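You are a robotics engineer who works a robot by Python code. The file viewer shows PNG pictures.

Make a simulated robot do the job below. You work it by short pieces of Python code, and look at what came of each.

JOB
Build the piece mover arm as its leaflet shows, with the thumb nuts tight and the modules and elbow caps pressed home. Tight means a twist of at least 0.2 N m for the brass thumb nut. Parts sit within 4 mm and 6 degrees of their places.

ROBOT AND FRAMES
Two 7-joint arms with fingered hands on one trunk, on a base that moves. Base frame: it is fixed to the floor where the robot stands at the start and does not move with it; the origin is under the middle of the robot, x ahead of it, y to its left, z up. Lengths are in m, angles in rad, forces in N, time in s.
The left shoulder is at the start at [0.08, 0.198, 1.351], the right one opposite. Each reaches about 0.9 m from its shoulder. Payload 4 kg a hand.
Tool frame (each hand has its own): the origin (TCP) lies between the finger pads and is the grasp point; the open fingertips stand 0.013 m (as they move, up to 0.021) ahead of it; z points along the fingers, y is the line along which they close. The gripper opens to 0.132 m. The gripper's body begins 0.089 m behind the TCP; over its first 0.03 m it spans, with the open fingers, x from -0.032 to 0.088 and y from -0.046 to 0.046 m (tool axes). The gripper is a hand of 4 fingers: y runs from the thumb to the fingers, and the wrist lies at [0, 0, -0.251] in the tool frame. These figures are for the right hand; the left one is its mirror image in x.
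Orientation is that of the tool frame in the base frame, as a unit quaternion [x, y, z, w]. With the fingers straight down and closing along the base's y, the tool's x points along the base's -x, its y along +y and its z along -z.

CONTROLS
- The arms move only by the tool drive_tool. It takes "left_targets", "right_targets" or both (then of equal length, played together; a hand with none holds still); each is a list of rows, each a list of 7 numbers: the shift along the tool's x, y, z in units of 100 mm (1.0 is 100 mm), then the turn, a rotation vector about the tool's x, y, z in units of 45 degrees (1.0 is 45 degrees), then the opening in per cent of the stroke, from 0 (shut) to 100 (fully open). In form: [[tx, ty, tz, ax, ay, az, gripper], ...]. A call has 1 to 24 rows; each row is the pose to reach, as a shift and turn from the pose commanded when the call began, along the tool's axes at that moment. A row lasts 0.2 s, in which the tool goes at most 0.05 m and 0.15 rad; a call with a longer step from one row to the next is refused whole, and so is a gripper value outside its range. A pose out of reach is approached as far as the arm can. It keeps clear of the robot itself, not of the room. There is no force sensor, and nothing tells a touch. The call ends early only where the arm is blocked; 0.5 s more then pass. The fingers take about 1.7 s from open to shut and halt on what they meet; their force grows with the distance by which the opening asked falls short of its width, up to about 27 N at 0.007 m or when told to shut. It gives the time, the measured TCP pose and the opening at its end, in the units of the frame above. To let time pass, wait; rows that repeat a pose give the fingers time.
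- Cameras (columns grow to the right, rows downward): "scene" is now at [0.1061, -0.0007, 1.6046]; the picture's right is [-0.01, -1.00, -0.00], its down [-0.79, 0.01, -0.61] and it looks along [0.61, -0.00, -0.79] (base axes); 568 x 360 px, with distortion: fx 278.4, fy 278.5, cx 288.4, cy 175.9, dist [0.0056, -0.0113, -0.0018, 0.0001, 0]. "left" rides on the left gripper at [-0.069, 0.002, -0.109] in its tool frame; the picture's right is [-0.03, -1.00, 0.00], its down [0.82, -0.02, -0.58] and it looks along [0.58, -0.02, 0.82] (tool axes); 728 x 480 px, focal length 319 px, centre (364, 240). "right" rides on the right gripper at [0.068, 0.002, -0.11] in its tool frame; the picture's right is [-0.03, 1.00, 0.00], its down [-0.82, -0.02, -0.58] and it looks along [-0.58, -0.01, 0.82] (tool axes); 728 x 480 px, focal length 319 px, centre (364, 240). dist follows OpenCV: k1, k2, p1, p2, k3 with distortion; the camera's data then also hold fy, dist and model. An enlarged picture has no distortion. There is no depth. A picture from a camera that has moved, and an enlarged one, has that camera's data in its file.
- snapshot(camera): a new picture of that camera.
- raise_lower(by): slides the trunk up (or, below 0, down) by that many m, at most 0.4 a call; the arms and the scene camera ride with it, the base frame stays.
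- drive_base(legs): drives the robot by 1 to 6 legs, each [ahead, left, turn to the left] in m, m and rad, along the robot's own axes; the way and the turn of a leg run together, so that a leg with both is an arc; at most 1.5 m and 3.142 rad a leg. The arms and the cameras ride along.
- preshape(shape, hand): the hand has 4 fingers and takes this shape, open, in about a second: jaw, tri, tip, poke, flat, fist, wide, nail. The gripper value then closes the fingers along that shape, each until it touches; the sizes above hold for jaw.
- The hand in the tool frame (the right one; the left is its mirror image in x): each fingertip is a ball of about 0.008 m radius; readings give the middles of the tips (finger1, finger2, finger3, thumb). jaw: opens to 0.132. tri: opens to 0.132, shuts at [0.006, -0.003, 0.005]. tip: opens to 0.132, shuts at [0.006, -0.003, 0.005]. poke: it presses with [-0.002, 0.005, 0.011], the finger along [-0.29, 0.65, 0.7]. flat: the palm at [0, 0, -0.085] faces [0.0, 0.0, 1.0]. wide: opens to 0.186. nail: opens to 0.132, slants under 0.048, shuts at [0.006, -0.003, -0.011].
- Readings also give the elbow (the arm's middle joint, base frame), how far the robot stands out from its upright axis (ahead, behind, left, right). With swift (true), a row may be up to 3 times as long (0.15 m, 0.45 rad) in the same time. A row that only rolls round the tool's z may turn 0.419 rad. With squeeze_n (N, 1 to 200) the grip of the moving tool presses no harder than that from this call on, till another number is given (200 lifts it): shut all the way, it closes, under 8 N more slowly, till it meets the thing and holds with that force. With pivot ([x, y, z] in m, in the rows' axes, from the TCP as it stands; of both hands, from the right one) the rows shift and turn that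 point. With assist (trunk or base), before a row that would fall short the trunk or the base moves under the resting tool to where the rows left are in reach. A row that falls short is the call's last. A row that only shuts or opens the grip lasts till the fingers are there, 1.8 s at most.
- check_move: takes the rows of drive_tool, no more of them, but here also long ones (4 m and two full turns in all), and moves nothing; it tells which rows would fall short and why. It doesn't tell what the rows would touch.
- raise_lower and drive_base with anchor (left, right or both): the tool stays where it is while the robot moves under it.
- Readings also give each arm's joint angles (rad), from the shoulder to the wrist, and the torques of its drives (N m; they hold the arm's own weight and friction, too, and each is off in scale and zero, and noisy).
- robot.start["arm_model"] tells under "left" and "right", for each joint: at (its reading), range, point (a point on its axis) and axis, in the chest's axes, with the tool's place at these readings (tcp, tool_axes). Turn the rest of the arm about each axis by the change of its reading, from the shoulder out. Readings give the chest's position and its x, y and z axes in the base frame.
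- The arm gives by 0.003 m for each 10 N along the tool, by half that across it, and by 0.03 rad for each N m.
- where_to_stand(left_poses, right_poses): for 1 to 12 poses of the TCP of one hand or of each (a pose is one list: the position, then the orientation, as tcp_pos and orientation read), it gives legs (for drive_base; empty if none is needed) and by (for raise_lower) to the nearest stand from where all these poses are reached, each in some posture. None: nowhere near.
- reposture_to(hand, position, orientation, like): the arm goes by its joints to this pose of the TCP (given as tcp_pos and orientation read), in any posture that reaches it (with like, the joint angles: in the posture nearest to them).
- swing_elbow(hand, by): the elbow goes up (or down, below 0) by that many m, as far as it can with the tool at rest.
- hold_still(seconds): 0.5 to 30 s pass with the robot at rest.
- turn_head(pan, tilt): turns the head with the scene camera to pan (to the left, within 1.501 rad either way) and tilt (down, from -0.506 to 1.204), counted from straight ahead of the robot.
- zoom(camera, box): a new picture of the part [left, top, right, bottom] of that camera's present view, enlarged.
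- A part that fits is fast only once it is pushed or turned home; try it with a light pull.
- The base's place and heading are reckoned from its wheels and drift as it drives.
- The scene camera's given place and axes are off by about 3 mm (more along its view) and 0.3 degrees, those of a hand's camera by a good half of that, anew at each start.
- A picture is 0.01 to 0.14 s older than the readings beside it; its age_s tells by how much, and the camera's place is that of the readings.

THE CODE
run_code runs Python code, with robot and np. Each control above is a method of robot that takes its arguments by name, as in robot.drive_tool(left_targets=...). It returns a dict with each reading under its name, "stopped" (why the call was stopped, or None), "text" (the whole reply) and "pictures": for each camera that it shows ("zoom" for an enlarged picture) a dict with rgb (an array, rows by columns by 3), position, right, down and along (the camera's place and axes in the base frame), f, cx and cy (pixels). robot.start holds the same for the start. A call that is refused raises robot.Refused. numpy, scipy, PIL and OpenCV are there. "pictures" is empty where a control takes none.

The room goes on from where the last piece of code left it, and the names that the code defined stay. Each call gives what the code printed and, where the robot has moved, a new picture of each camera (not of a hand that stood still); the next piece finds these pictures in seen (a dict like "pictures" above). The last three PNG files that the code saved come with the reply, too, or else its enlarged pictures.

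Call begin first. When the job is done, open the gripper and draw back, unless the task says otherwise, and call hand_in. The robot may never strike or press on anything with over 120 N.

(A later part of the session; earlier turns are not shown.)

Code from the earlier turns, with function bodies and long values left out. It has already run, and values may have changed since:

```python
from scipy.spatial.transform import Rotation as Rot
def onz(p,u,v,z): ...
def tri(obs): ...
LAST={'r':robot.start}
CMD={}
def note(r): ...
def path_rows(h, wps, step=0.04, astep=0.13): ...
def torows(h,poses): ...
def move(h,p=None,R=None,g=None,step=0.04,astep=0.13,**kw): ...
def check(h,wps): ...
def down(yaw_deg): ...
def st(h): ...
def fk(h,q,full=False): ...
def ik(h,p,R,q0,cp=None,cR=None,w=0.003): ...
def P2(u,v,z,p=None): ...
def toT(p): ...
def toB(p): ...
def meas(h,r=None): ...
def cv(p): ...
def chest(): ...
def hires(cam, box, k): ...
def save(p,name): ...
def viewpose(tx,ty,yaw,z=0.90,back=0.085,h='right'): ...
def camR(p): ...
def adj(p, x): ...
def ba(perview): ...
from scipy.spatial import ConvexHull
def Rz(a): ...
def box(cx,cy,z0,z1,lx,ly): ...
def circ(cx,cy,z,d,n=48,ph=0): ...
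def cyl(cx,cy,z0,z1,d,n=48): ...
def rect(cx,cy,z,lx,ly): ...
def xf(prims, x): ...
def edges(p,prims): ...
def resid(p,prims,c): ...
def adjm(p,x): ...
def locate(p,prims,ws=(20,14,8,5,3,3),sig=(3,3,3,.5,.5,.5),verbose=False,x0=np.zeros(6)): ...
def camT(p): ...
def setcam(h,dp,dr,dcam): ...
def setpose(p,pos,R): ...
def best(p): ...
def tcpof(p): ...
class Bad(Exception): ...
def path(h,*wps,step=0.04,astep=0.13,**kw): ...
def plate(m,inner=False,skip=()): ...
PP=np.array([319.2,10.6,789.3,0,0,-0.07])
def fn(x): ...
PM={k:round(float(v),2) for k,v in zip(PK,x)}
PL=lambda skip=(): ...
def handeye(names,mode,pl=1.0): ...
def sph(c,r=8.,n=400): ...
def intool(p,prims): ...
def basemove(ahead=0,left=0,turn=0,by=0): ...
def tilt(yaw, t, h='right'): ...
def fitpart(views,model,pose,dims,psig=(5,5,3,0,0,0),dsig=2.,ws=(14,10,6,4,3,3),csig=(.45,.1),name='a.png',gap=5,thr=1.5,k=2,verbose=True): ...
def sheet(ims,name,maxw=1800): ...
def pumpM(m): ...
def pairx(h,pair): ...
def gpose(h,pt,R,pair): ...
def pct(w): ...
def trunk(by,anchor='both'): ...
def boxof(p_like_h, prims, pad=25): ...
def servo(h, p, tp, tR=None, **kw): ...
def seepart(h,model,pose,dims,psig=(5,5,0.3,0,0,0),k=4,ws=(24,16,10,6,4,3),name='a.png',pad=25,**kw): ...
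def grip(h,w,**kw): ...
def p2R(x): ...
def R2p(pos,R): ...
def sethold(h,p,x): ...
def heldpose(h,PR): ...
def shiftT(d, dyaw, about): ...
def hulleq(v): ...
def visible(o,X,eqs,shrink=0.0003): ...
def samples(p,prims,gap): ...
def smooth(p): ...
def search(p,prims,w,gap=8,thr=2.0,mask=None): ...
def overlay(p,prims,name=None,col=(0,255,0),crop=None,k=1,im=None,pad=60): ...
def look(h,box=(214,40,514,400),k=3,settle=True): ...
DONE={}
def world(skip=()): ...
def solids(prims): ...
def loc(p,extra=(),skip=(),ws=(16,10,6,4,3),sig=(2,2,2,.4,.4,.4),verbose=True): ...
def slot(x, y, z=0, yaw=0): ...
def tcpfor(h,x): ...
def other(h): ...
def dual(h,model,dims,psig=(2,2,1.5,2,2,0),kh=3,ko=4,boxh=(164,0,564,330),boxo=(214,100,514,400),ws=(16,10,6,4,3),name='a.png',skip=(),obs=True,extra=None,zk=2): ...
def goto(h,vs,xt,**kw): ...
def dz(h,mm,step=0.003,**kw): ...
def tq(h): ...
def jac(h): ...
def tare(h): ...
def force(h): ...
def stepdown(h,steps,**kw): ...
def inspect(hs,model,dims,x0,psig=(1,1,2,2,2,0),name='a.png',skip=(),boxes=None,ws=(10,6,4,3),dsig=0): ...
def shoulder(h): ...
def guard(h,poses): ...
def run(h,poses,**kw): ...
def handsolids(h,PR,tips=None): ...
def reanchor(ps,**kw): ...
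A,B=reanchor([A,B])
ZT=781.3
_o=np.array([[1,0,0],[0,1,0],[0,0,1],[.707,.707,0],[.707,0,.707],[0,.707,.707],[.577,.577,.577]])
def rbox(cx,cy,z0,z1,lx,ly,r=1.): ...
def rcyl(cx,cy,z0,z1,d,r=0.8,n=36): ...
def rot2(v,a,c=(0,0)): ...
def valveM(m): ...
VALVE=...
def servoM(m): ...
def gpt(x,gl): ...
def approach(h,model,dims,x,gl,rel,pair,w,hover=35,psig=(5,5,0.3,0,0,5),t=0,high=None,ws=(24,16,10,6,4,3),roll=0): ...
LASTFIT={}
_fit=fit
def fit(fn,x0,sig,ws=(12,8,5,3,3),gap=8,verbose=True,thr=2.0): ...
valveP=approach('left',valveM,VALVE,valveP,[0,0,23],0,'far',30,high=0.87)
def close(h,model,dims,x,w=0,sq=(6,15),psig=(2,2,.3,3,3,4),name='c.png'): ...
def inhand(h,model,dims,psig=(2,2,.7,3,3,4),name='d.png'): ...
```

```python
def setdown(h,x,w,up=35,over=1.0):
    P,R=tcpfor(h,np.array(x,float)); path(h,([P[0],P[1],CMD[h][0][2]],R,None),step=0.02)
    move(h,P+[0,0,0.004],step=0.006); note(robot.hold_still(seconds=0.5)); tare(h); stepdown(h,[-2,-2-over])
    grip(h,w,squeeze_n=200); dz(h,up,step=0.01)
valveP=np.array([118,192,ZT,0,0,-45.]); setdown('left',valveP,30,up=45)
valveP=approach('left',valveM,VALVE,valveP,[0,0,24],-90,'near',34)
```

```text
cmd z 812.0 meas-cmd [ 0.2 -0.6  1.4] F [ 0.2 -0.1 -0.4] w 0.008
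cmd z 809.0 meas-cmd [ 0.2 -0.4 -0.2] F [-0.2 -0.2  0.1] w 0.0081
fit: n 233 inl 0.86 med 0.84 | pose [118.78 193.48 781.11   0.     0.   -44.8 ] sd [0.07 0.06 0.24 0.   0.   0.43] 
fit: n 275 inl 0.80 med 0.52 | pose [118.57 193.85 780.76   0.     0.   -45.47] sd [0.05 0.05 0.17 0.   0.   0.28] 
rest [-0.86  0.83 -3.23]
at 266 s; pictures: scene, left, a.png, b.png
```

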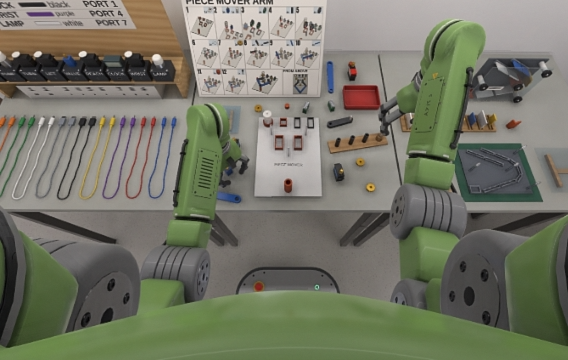

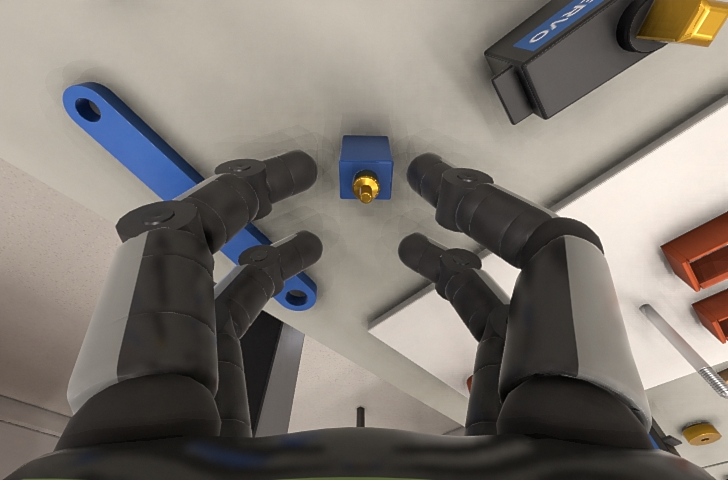

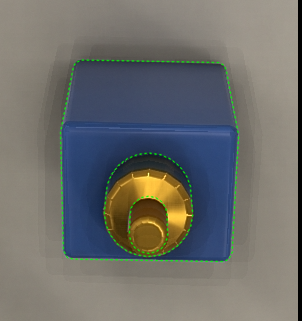

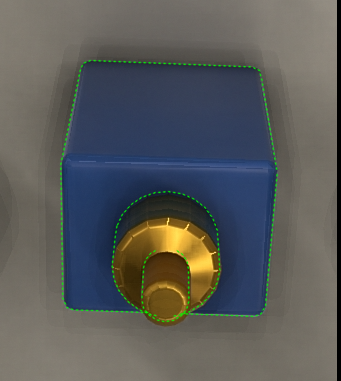

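```python
x=close('left',valveM,VALVE,valveP,w=13)
dz('left',20,step=0.006); dz('left',70,step=0.025)
def observe(h,tx,ty,heading,dist=0.135,z=0.885,t=25,via=None):
    a=np.radians(heading); P=np.array([tx-dist*np.cos(a),ty-dist*np.sin(a),z]); c=CMD[h][0]; zz=max(c[2],z,0.92)
    path(h,([c[0],c[1],zz],None,100),*([(via,None,None)] if via is not None else []),([P[0],P[1],zz],tilt(heading,t,h),None),(P,None,None))
def carry(h,tgt,above,zs=0.90):
    P,R=tcpfor(h,tgt+[0,0,above,0,0,0]); c=CMD[h][0]; zz=max(c[2],zs,P[2]+0.02)
    path(h,([c[0],c[1],zz],None,None),([P[0],P[1],zz],R,None),step=0.03,astep=0.11); move(h,P+[0,0,0.015],step=0.015); move(h,P,step=0.005)
tgt=slot(PM['vax'],PM['vay'],0,0)
carry('left',tgt,22); st('left')
observe('right',0.296,0.029,35); st('right')
vs,x=dual('left',valveM,VALVE,psig=(2,2,1,3,3,4)); print('to target',(x-tgt).round(2))
```

```text
width 0.0155 [[-0.0183, 0.0161, 0.0054], [0.0182, 0.0069, 0.0013], [0.0188, -0.0065, 0.0019], [-0.0182, -0.0163, 0.0046]]
width 0.0137 [[-0.0178, 0.0161, 0.0063], [0.0177, 0.0117, 0.0052], [0.0183, -0.0117, 0.004], [-0.0186, -0.0164, 0.0065]]
fit: n 265 inl 0.87 med 0.47 | pose [117.48 194.72 780.69   0.46   0.23 -45.29] sd [0.08 0.07 0.2  0.16 0.15 0.27] 
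in hand mm [-18.1522   0.9236  28.9041] axis [ 0.0083 -0.0111 -0.9999]
left t 278.5 pos [0.2957 0.0093 0.841 ] err mm [-0.4203 -1.4508  0.6379] rot err deg [ 0.0253  0.2657 -0.3202] w 0.0128 q [-0.346, 0.733, 0.232, 0.604, 2.541, 1.892, -0.279]
right t 281.8 pos [ 0.1847 -0.0491  0.8855] err mm [-0.7058 -0.6696  0.5   ] rot err deg [0.0702 0.0896 0.0033] w 0.1316 q [-0.222, -0.297, 0.777, 1.492, 2.69, 1.899, 0.613]
fit: n 607 inl 0.92 med 0.33 |   cam left corr [ 0.45  0.26 -0.37  0.05  0.01  0.11] sd [0.1  0.11 0.08 0.04 0.04 0.04]
fit: n 823 inl 0.96 med 0.20 |   cam right corr [-0.87  1.33  0.63  0.12  0.06 -0.08] sd [0.15 0.2  0.07 0.04 0.03 0.03]
fit: n 232 inl 0.83 med 0.60 | pose [295.83  29.33 810.72   1.92  -0.71  -0.36] sd [0.12 0.08 0.11 0.22 0.23 0.43] 
in hand mm [-18.6136   0.8249  30.1919] axis [ 0.0421  0.0032 -0.9991]
to target [ 0.16  0.72 21.42  1.92 -0.71 -0.29]
at 282 s; pictures: scene, right, left, c.png, a.png
```

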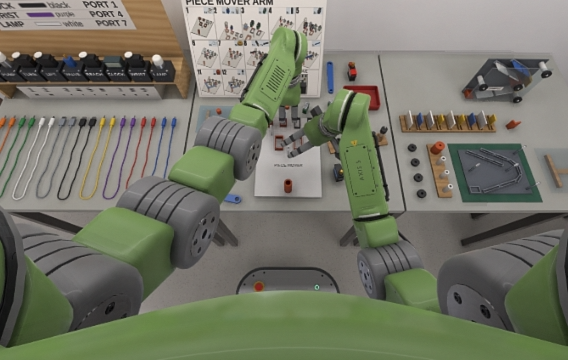

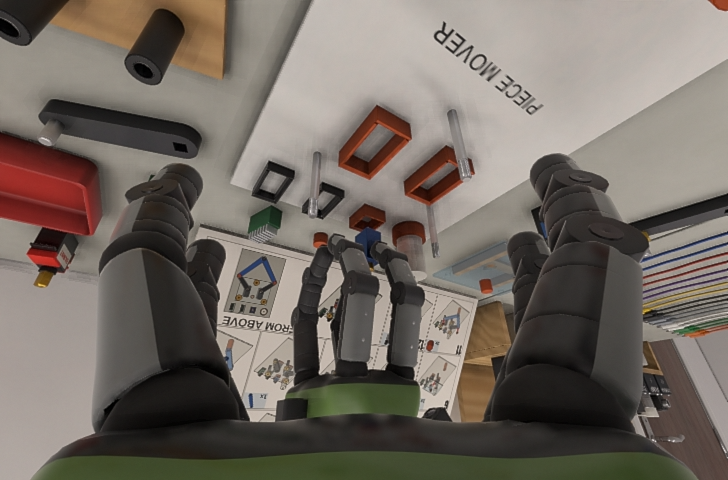

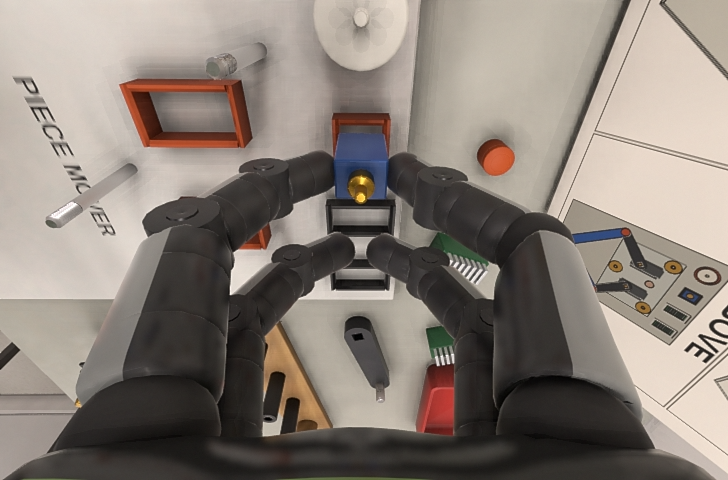

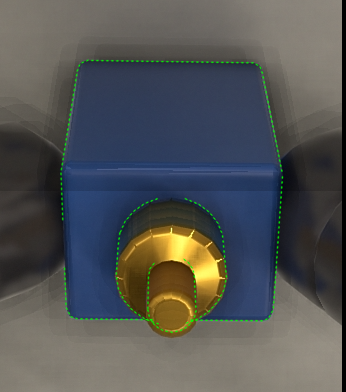

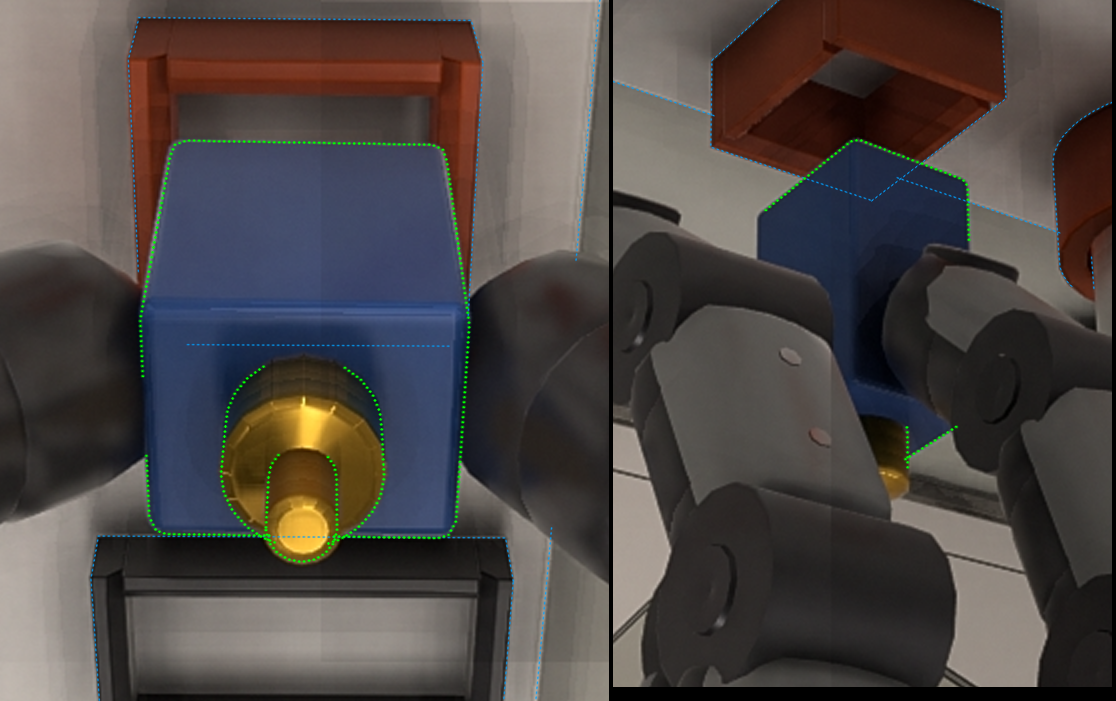

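```python
goto('left',vs,tgt+[0,0,14.5,0,0,0],step=0.003)
vs,x=dual('left',valveM,VALVE,psig=(2,2,1,3,3,4)); print('to target',(x-tgt).round(2))
```

```text
fit: n 639 inl 0.92 med 0.41 |   cam left corr [-0.34 -0.23 -1.09  0.07  0.    0.13] sd [0.09 0.09 0.07 0.03 0.03 0.04]
fit: n 795 inl 0.96 med 0.21 |   cam right corr [-0.82  1.39  0.59  0.13  0.06 -0.09] sd [0.15 0.21 0.07 0.05 0.03 0.03]
fit: n 229 inl 0.84 med 0.45 | pose [295.62  29.38 803.45  -0.29  -0.97  -0.1 ] sd [0.12 0.07 0.1  0.2  0.24 0.4 ] 
in hand mm [-18.6719   0.4235  30.412 ] axis [ 0.0359  0.0197 -0.9992]
to target [-0.04  0.76 14.15 -0.29 -0.97 -0.03]
at 284 s; pictures: scene, left, a.png
```

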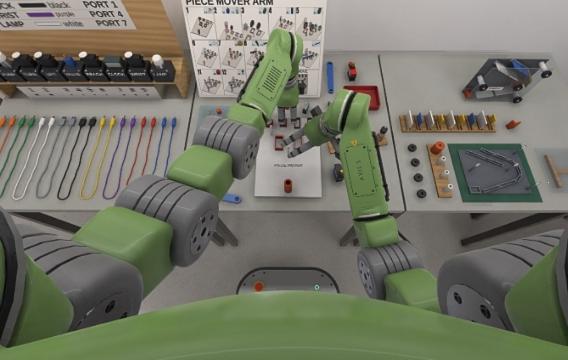

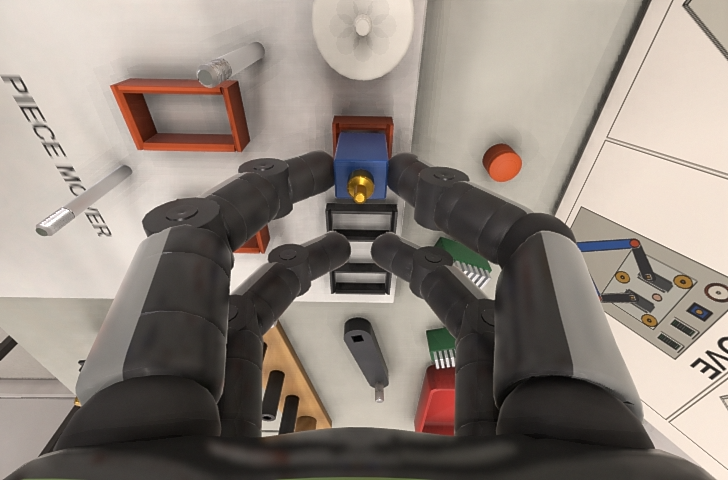

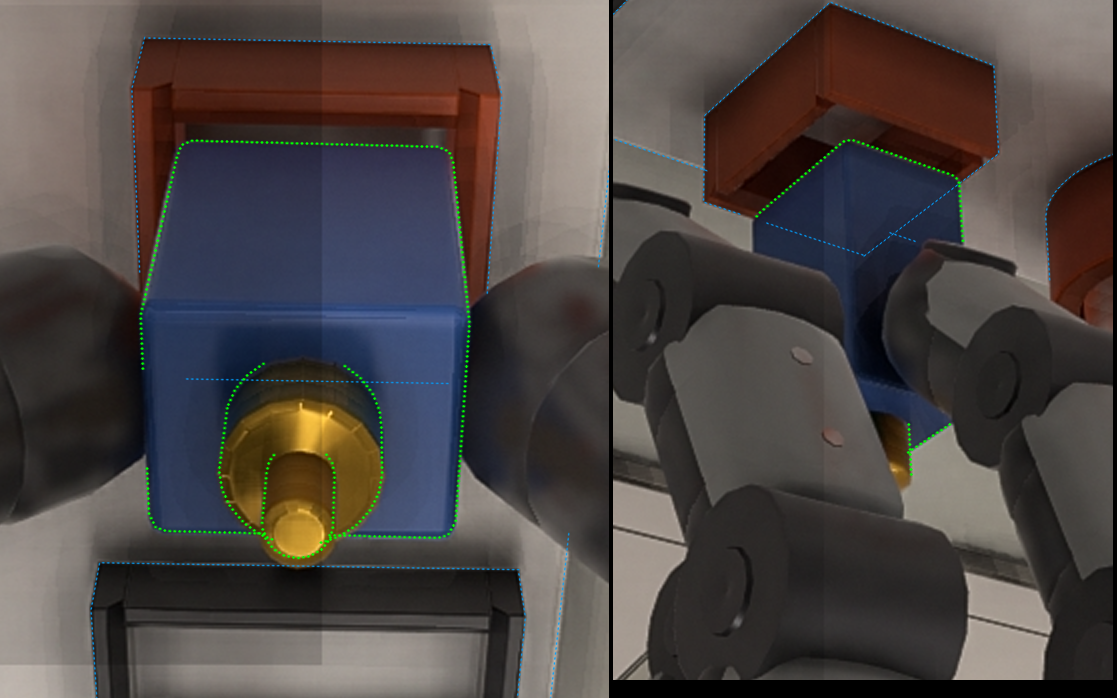

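```python
def nudge(h,d,step=0.003): return move(h,CMD[h][0]+np.array(d,float)/1000,step=step)
def sink(h,total,fmax=5,dmax=3.5,st_=2.0):
    # lower in steps; stop at a force or a lag
    done=0; z0=meas(h)[0][2]-CMD[h][0][2]
    while done<total-1e-6:
        s=min(st_,total-done); dz(h,-s); done+=s; F=force(h); e=(meas(h)[0]-CMD[h][0])*1000
        print('%.1f:lag%.1f,F%.1f'%(done,e[2],F[2]),end='  ')
        if F[2]>fmax and e[2]>dmax-1.5: break
    print(); return done
nudge('left',[0,-0.7,-0.5]); note(robot.hold_still(seconds=0.5)); tare('left'); sink('left',18)
vs,x=dual('left',valveM,VALVE,psig=(2,2,2,3,3,4)); print('to target',(x-tgt).round(2))
```

```text
2.0:lag1.5,F-0.0  4.0:lag1.7,F1.8  6.0:lag-0.4,F-1.5  8.0:lag-0.0,F-1.4  10.0:lag-0.0,F0.2  12.0:lag1.1,F-0.7  14.0:lag0.4,F-0.1  16.0:lag2.1,F3.7  18.0:lag2.3,F6.2  
fit: n 683 inl 0.91 med 0.46 |   cam left corr [-0.28  0.64 -0.92  0.09  0.03  0.1 ] sd [0.07 0.07 0.06 0.03 0.03 0.04]
fit: n 748 inl 0.96 med 0.22 |   cam right corr [-0.82  1.33  0.5   0.1   0.05 -0.09] sd [0.16 0.22 0.08 0.05 0.04 0.03]
fit: n 159 inl 0.90 med 0.44 | pose [295.23  29.28 789.2    2.14   0.21   0.01] sd [0.19 0.26 0.17 0.5  0.36 0.47] 
in hand mm [-19.4985   1.0426  27.7411] axis [ 0.0761 -0.0016 -0.9971]
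to target [-0.43  0.66 -0.1   2.14  0.21  0.08]
at 292 s; pictures: scene, left, a.png
```

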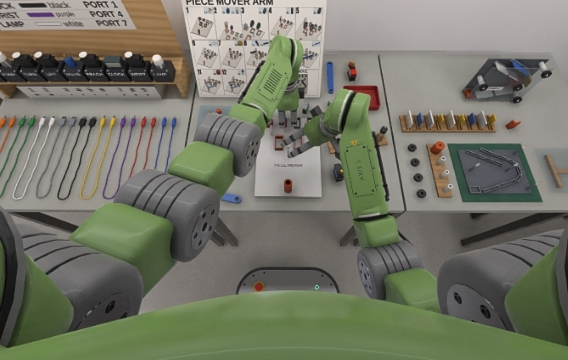

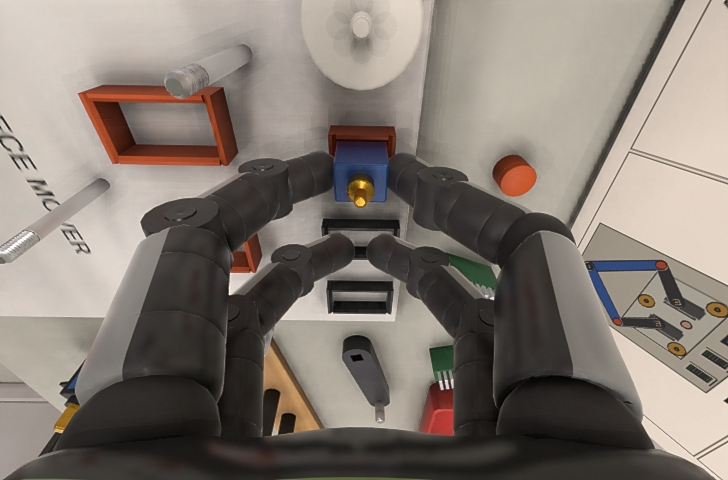

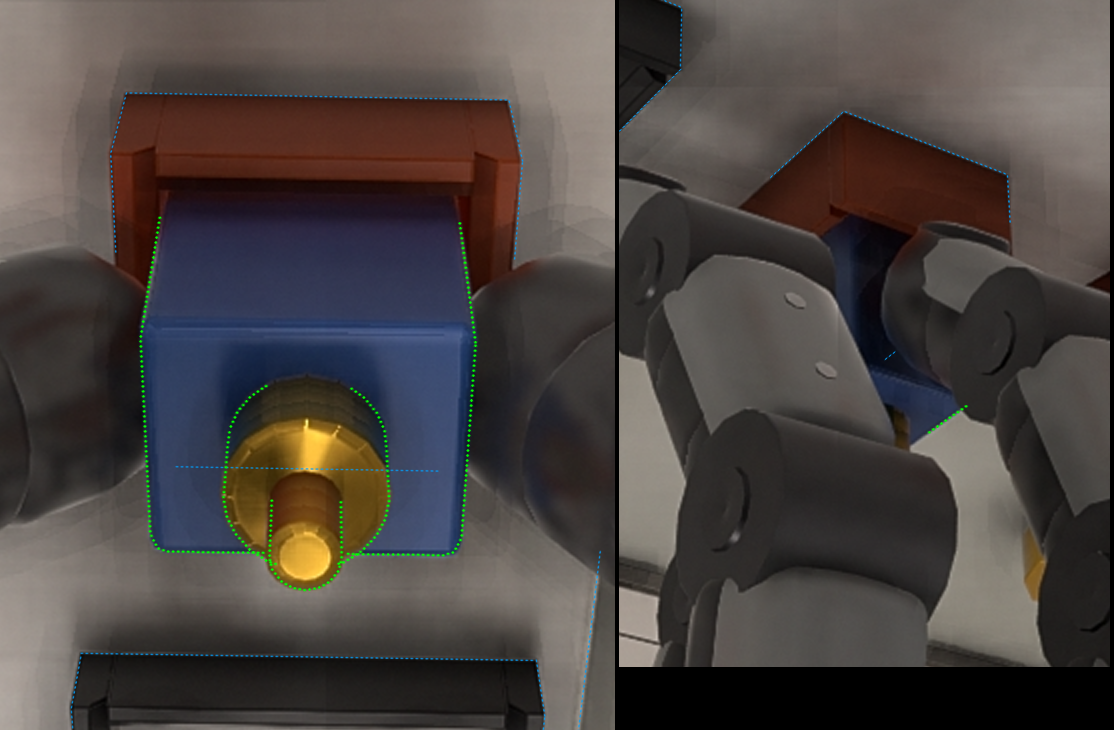

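```python
dz('left',1.5); grip('left',30,squeeze_n=200); dz('left',45,step=0.01)
vs,x,d=inspect(['left','right'],valveM,VALVE,tgt,psig=(1,1,1,2,2,2)); print((x-tgt).round(2)); xv=x
grip('left',0); Rg=tilt(-90,0,'left')
servo('left',vs[0],gpose('left',gpt(xv,[0,0,42.5+14]),Rg,'near'),Rg,step=0.01); note(robot.hold_still(seconds=0.5)); tare('left')
sink('left',22,fmax=15)
p=look('right',(264,160,464,360),4); save(p,'b.png')
```

```text
fit: n 702 inl 0.89 med 0.37 |   cam left corr [-0.36  0.08 -0.26  0.04 -0.06  0.14] sd [0.13 0.12 0.07 0.03 0.04 0.03]
fit: n 888 inl 0.97 med 0.22 |   cam right corr [-0.97  1.43  0.61  0.16  0.12 -0.07] sd [0.14 0.2  0.06 0.04 0.03 0.03]
fit: n 263 inl 0.85 med 0.40 | pose [295.64  28.53 789.38   0.36  -0.39  -0.28] sd [0.17 0.23 0.11 0.45 0.33 0.42] 
[-0.03 -0.09  0.08  0.36 -0.39 -0.21]
2.0:lag0.6,F0.4  4.0:lag1.3,F0.5  6.0:lag1.7,F0.6  8.0:lag0.6,F3.2  10.0:lag2.3,F5.9  12.0:lag5.4,F10.2  14.0:lag5.9,F12.6  16.0:lag7.8,F17.3
at 306 s; pictures: scene, left, a.png, b.png
```

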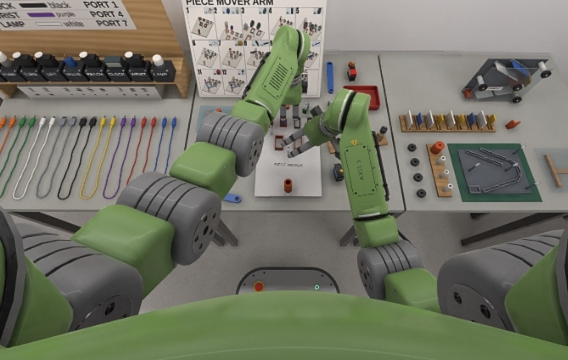

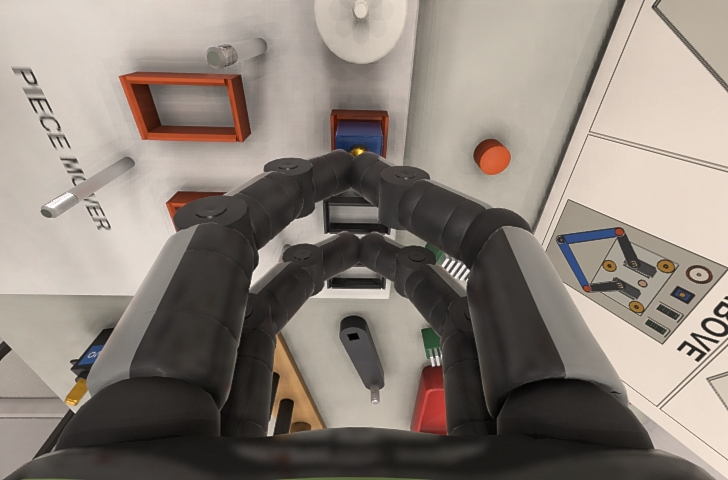

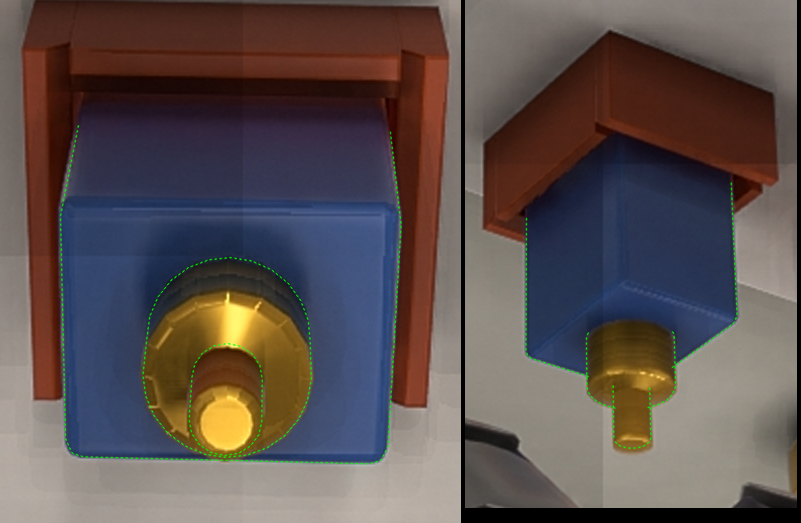

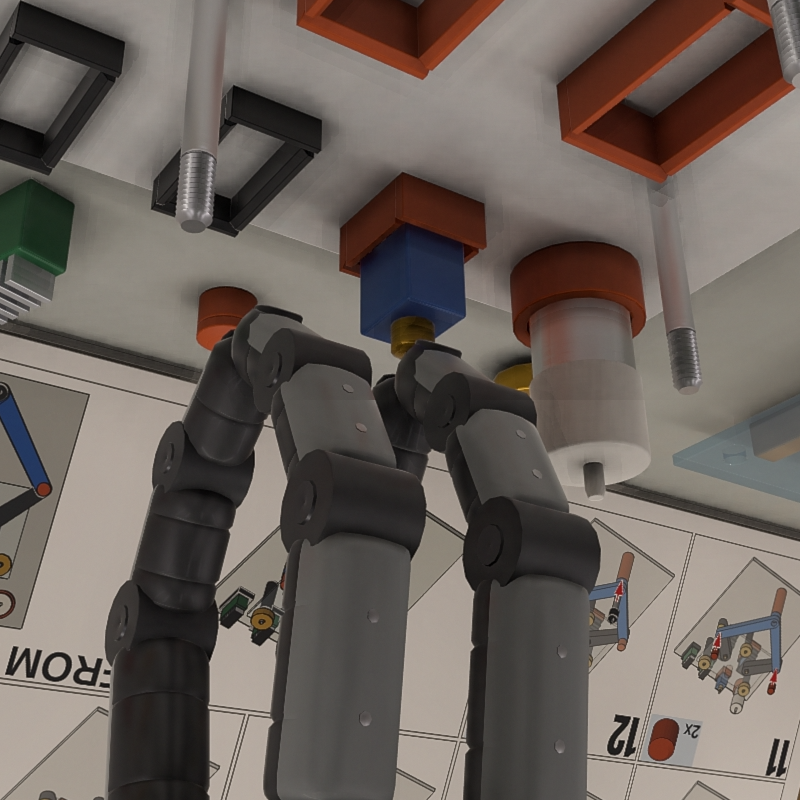

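```python
dz('left',12,step=0.004); dz('left',50,step=0.02)
DONE['valve']=(valveM,VALVE,xv)
path('left',([0.25,0.10,0.93],None,100),([0.17,0.28,0.93],tilt(-45,0,'left'),None))
move('right',[0.20,-0.10,0.92],tilt(10,0))
basemove(0.07)
move('right',[0.285,-0.09,0.875],tilt(10,0))
A=look('right',(194,0,534,360),4)
move('right',[0.33,-0.175,0.875],tilt(75,0))
B=look('right',(194,60,594,400),4)
A,B=reanchor([A,B]); save(A,'a.png'); save(B,'b.png')
```

```text
base in T [-0.258   0.0074  0.    ] 0.29580334968093425 chest z 1.3241
fit: n 561 inl 0.75 med 0.25 |   cam right corr [-0.14 -1.11  1.21 -0.14 -0.04 -0.12] sd [0.23 0.22 0.12 0.05 0.06 0.04]
fit: n 529 inl 0.93 med 0.29 |   cam right corr [ 0.14 -0.43  0.69  0.01  0.04 -0.02] sd [0.36 0.33 0.34 0.07 0.07 0.05]
shift [[ 0.1098 -0.2283 -1.4451]
 [-0.2051  0.0907 -0.8294]] [[-0.0801 -0.1562  0.0806]
 [-0.0058  0.0222  0.0361]]
at 320 s; pictures: scene, right, left, a.png, b.png
```

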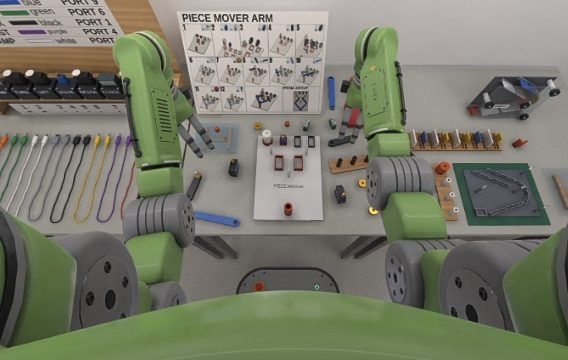

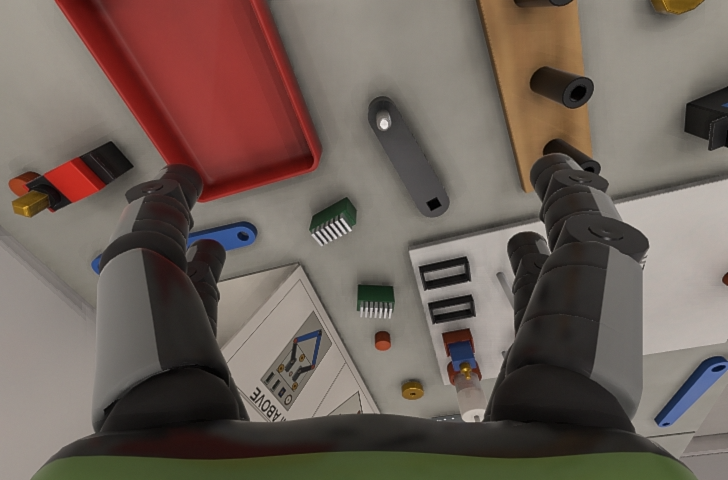

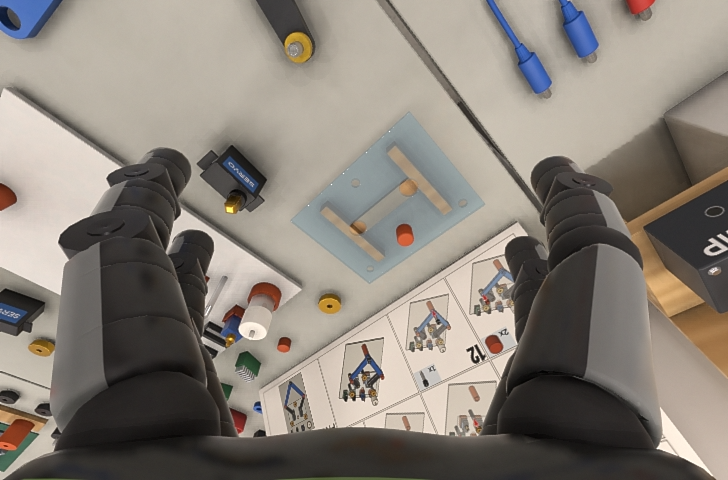

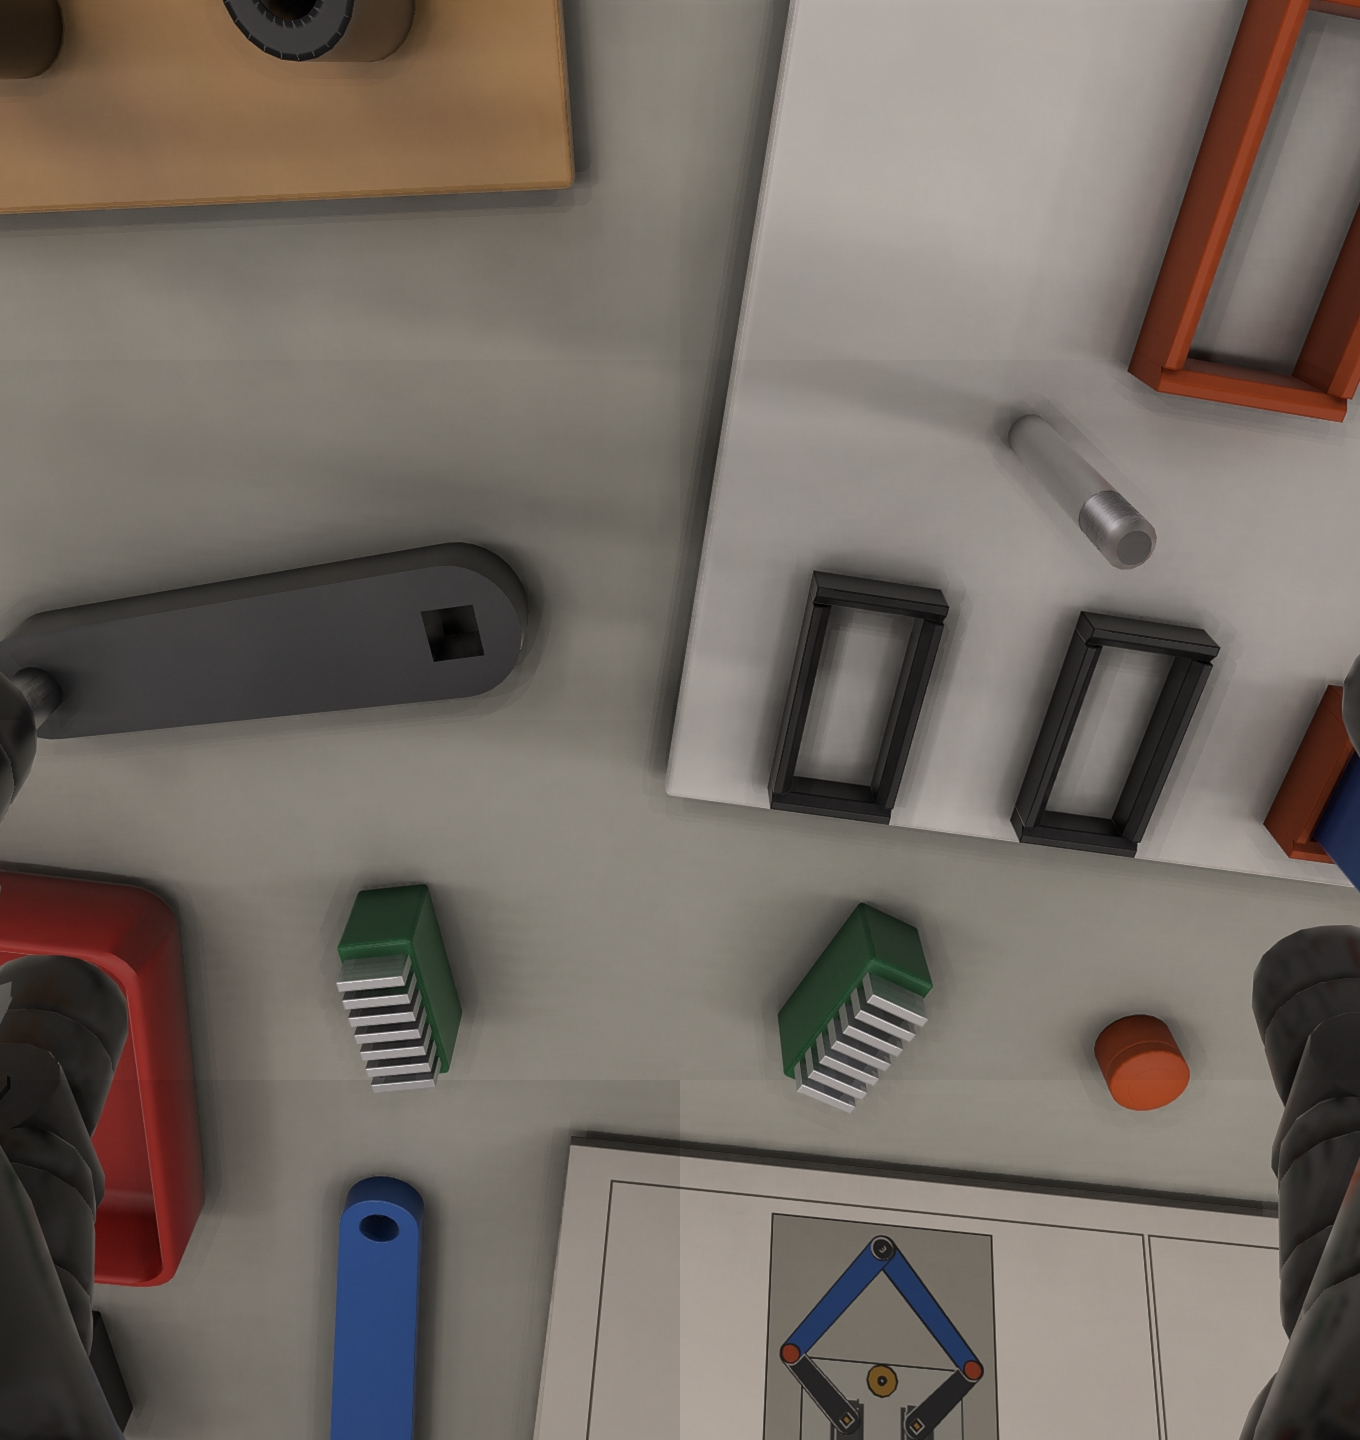

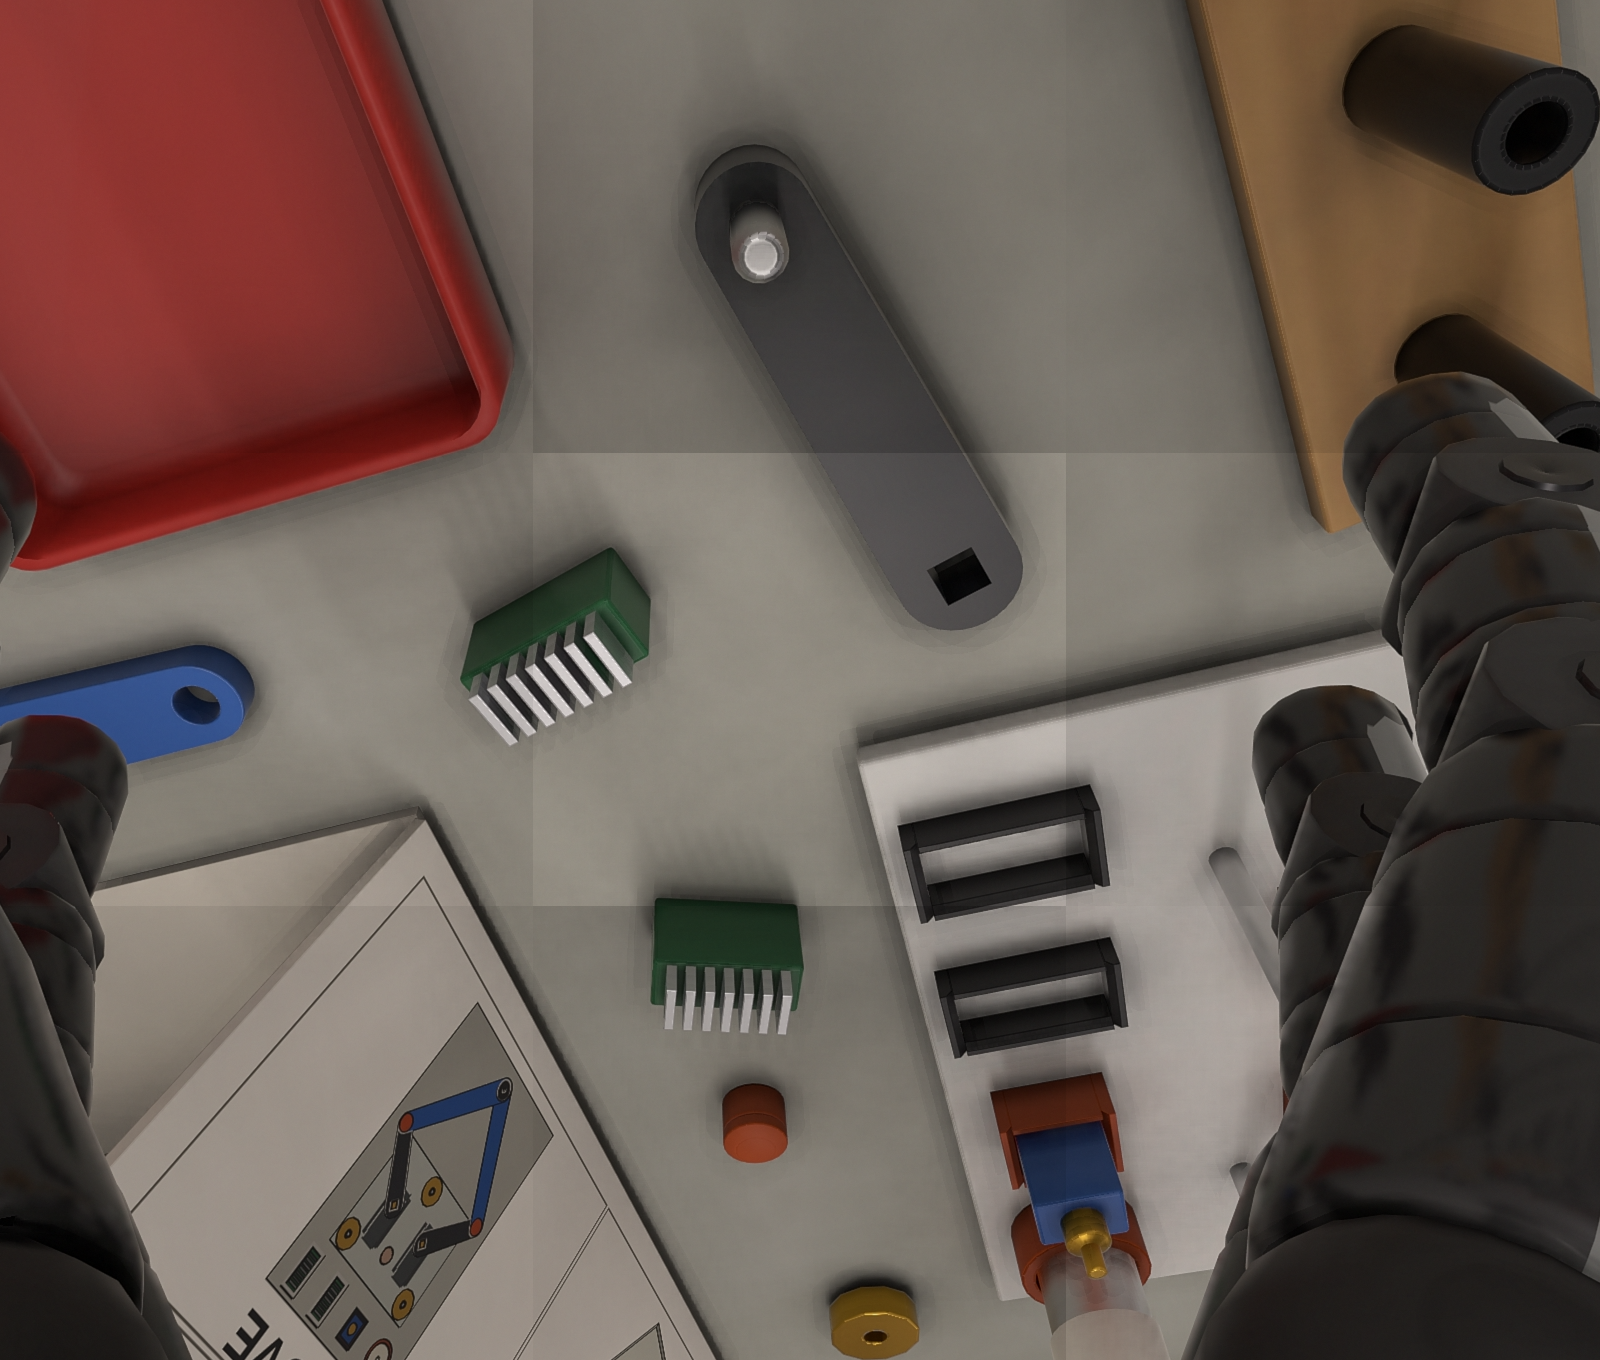

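```python
c1=[tri([(A,*a),(B,*b)])[0] for a,b in zip([(867,998),(927,1020),(851,1110),(798,1088)],[(791,996),(786,1033),(666,1029),(667,991)])]
c2=[tri([(A,*a),(B,*b)])[0] for a,b in zip([(337,986),(405,979),(436,1085),(373,1090)],[(592,629),(631,684),(511,744),(471,699)])]
print(np.array(c1),np.array(c2))
def greenM(m):
    return [('hull',rbox(0,0,0,m['h'],m['l'],m['w'],m['r']))]+[('hull',box(i*m['p'],0,m['h']-0.5,m['h2'],m['t'],m['fw'])) for i in range(-3,4)]
def p0(c): c=np.array(c); d=c[2]+c[3]-c[0]-c[1]; return [*(c.mean(0)[:2]*1000),ZT,0,0,np.degrees(np.arctan2(d[1],d[0]))]
g1P,GREEN=fitpart([A,B],greenM,p0(c1),dict(h=20,l=32,w=14,r=1,p=4.1,h2=np.mean(c1,0)[2]*1000-ZT,t=2,fw=12),psig=(3,3,.2,0,0,4),dsig=dict(h=2,l=1,w=1,r=.5,p=.2,h2=1,t=.4,fw=1),ws=(8,6,4,3,3),name='a.png',gap=3)
g2P,_=fitpart([A,B],greenM,p0(c2),GREEN,psig=(3,3,.2,0,0,4),dsig=0,ws=(8,6,4,3,3),name='b.png',gap=3)
print(tri([(A,453,633),(B,959,576)]),onz(B,760,257,0.81),onz(B,757,222,0.793),tri([(A,1148,1081),(B,756,1141)]))
```

```text
[[ 0.3437 -0.0489  0.8082]
 [ 0.3476 -0.0368  0.807 ]
 [ 0.3714 -0.0452  0.8068]
 [ 0.3678 -0.0561  0.8065]] [[ 0.3558 -0.1421  0.8063]
 [ 0.3526 -0.1301  0.8064]
 [ 0.3769 -0.1237  0.8062]
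 [ 0.3797 -0.1352  0.8067]]
fit: n 919 inl 0.91 med 0.19 | pose [357.35 -47.13 781.27   0.     0.   -19.99] sd [0.49 0.51 0.2  0.   0.   0.2 ] {'h': 20.23, 'l': 31.56, 'w': 13.79, 'r': 1.14, 'p': 3.97, 'h2': 26.71, 't': 1.93, 'fw': 11.79}
fit: n 907 inl 0.95 med 0.19 | pose [ 365.58 -133.3   781.33    0.      0.     15.42] sd [0.42 0.43 0.18 0.   0.   0.15] 
(array([ 0.294 , -0.1265,  0.7916]), [0.3, 0.3]) [ 0.3134 -0.1945  0.81  ] [ 0.313  -0.1947  0.793 ] (array([0.367 , 0.0164, 0.7924]), [0.22, 0.22])
at 320 s; pictures: a.png, b.png
```

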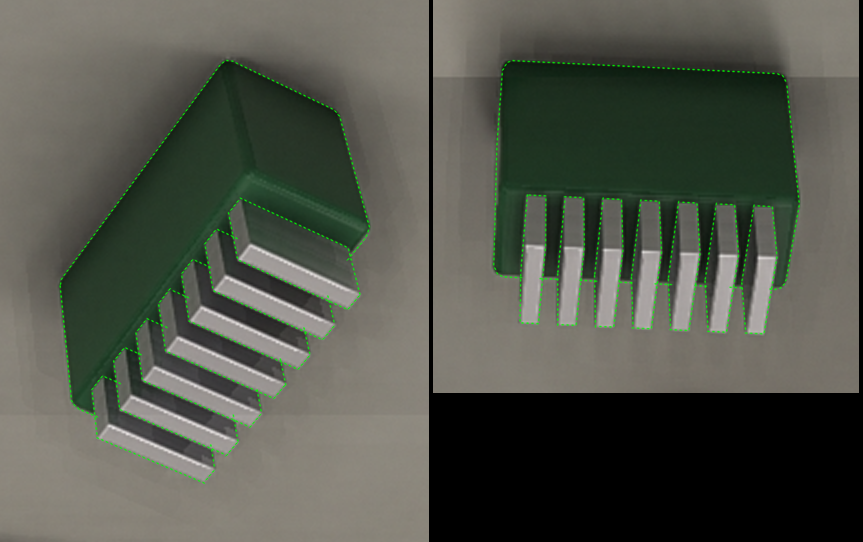

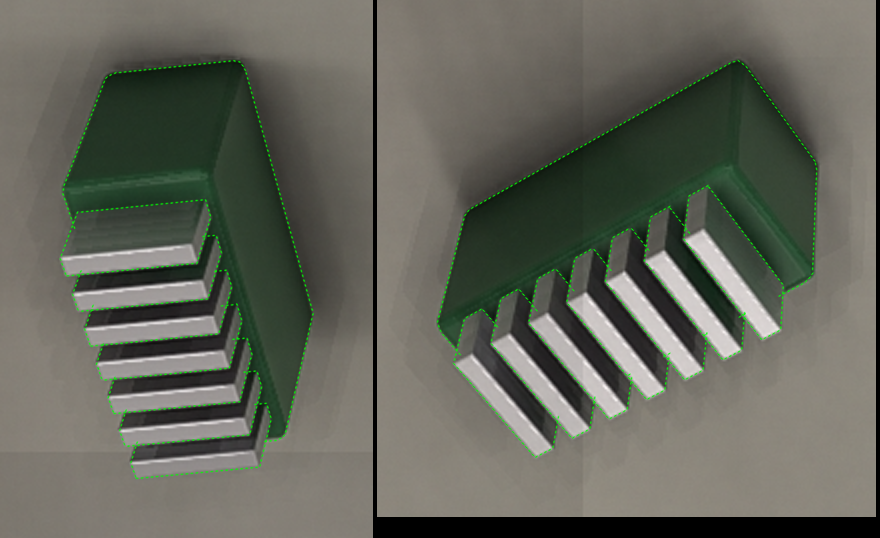

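```python
def fingerballs(ys):
    # ys: tip y for (+x pair, -x pair); returns centres (mm, tool) and radii
    C=[];Rr=[]
    for x,y in zip((18,-18),ys):
        Y=[4,14.5,28,41,74]; t=np.array([y,5.]); d=np.array([np.interp(y,Y,[22,31,43,54,74]),np.interp(y,Y,[-7,-8,-9,-11,-16])]); m=np.array([np.interp(y,Y,[40,45,52,58,64]),np.interp(y,Y,[-38,-40,-43,-46,-50])]); b=np.array([29,-90])
        for s in(1,-1):
            for a,c,r0,r1,n in((t,d,8,8.3,6),(d,m,8.5,9,9),(m,b,9.5,10.5,10)):
                for k in np.linspace(0,1,n): q=a+(c-a)*k; C.append([x,s*q[0],q[1]]); Rr.append(r0+(r1-r0)*k)
            for dx in(-4,4):
                C.append([x+dx,s*(y+0.5),13.2]); Rr.append(1.5)
                for q,r in((d,6),(m,6.5)): C.append([x+dx*0.9,s*q[0],q[1]]); Rr.append(r)
    for x in(-20,0,20):
        for y in(-30,0,30): C.append([x,y,-105]); Rr.append(17)
    return np.array(C),np.array(Rr)
def pdist(C,v):
    # distance from points to a convex hull (mm); exact enough via its triangles' samples
    H=ConvexHull(v); d0=(C@H.equations[:,:3].T+H.equations[:,3]).max(1); out=d0.copy()
    nr=np.where((d0>0)&(d0<22))[0]
    if len(nr):
        T=v[H.simplices]; E=np.vstack([T[:,[0,1]],T[:,[1,2]],T[:,[0,2]]]); a=E[:,0]; ab=E[:,1]-a
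        for i in nr:
            k=(C[i]@H.equations[:,:3].T+H.equations[:,3]).argmax(); q=C[i]-d0[i]*H.equations[k,:3]
            if (H.equations[:,:3]@q+H.equations[:,3]).max()<1e-6: continue
            t=np.clip(((C[i]-a)*ab).sum(1)/((ab*ab).sum(1)+1e-12),0,1); out[i]=np.linalg.norm(a+ab*t[:,None]-C[i],axis=1).min()
    return out
EXTRA={}
def obstacles(skip=()):
    o={}
    for k in ['svL','svR','va','g1','g2','ring','sF','sL','sR','post']:
        o[k]=[v for t,v in xf(plate(PM,skip=[q for q in ['svL','svR','va','g1','g2','ring','sF','sL','sR','post','edge'] if q!=k]),PP) if t=='hull']
    o['plate']=[xf([('hull',box(-140,0,-8,0,280,200))],PP)[0][1]]
    for k,(m,d,x) in {**EXTRA,**DONE}.items(): o[k]=[v for t,v in xf(m(d),x) if t=='hull']
    return {k:v for k,v in o.items() if k not in skip}
def clear(h,PR,ynear,yfar,skip=(),n=4):
    C,Rr=fingerballs((ynear,yfar) if h=='right' else (yfar,ynear)); C=PR[0]*1000+PR[1].apply(C)
    d={k:min((pdist(C,v*1000)-Rr).min() for v in vs) for k,vs in obstacles(skip).items()}; d['table']=(C[:,2]-Rr).min()-ZT
    return {k:round(float(v),1) for k,v in sorted(d.items(),key=lambda a:a[1])[:n]}
q1=tri([(A,611,1181),(B,424,878)])[0]; q2=tri([(A,773,1214),(B,478,1003)])[0]; q3=tri([(A,882,1248),(B,505,1089)])[0]; q4=tri([(A,882,1381),(B,431,1191)])[0]; q0=tri([(A,571,1146),(B,426,820)])[0]
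print(q0,q1,q2,q3,q4)
sl=(q4-q1)[0]/(q4-q1)[2]; print('slope du/dz',sl)
def raw(v): return lambda m:[('hull',np.array(v,float))]
u0=q0[0]*1000-(q0[2]*1000-ZT)*sl
EXTRA['leaflet']=(raw([[u0+sl*z+du,v,ZT+z] for z in(0,300) for v in(q0[1]*1000,320) for du in(0,30)]),{},np.zeros(6))
t1=slot(PM['gx'],PM['g1y']); t2=slot(PM['gx'],PM['g2y'])
for t in (0,8,12):
    Rg=tilt(90,t); print(t,'g1 len',clear('right',(gpose('right',gpt(t1,[0,0,15.5]),Rg,'near'),Rg),22.5,20.5),clear('right',(gpose('right',gpt(t1,[0,0,15.5]),Rg,'near'),Rg),27,27))
    Rg=tilt(g1P[5]+90,t); print('   pick',clear('right',(gpose('right',gpt(g1P,[0,0,15.5]),Rg,'near'),Rg),30,30))
Rg=tilt(90,0); print('g2 len',clear('right',(gpose('right',gpt(t2,[0,0,15.5]),Rg,'far'),Rg),20.5,22.5),clear('right',(gpose('right',gpt(t2,[0,0,15.5]),Rg,'far'),Rg),27,27))
```

```text
[ 0.4083 -0.0966  0.7858] [ 0.4114 -0.0871  0.7921] [ 0.4131 -0.0516  0.7951] [ 0.4153 -0.0275  0.7995] [ 0.4297 -0.0271  0.8229]
slope du/dz 0.5938178573240648
0 g1 len {'va': -0.1, 'g1': 0.1, 'valve': 2.9, 'plate': 5.8} {'g1': 2.7, 'plate': 5.8, 'va': 6.0, 'valve': 9.2}
   pick {'leaflet': 1.5, 'g1': 3.5, 'plate': 4.5, 'table': 5.8}
8 g1 len {'g1': 0.1, 'valve': 3.0, 'va': 3.0, 'plate': 5.3} {'g1': 2.7, 'plate': 5.3, 'va': 8.0, 'valve': 9.3}
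   pick {'g1': 3.9, 'plate': 4.5, 'leaflet': 4.7, 'table': 5.3}
12 g1 len {'g1': 0.1, 'valve': 3.1, 'va': 5.0, 'plate': 5.1} {'g1': 2.7, 'plate': 5.1, 'sR': 7.7, 'valve': 9.3}
   pick {'g1': 4.1, 'plate': 4.4, 'table': 5.1, 'leaflet': 6.3}
g2 len {'g2': 0.1, 'sR': 5.3, 'plate': 5.8, 'table': 13.8} {'g2': 2.7, 'sR': 4.6, 'plate': 5.8, 'table': 13.8}
at 320 s; pictures: none, as the robot has not moved
```

```python
g1P=approach('right',greenM,GREEN,g1P,[0,0,16],90,'near',42,t=12,ws=(10,6,4,3),hover=35)
```

```text
fit: n 544 inl 0.86 med 0.38 | pose [357.3  -47.11 780.87   0.     0.   -19.98] sd [0.03 0.08 0.16 0.   0.   0.16] 
fit: n 627 inl 0.87 med 0.43 | pose [357.82 -46.98 780.47   0.     0.   -19.97] sd [0.03 0.07 0.11 0.   0.   0.13] 
rest [ 0.46 -0.24 -3.37]
at 330 s; pictures: scene, right, a.png, b.png
```

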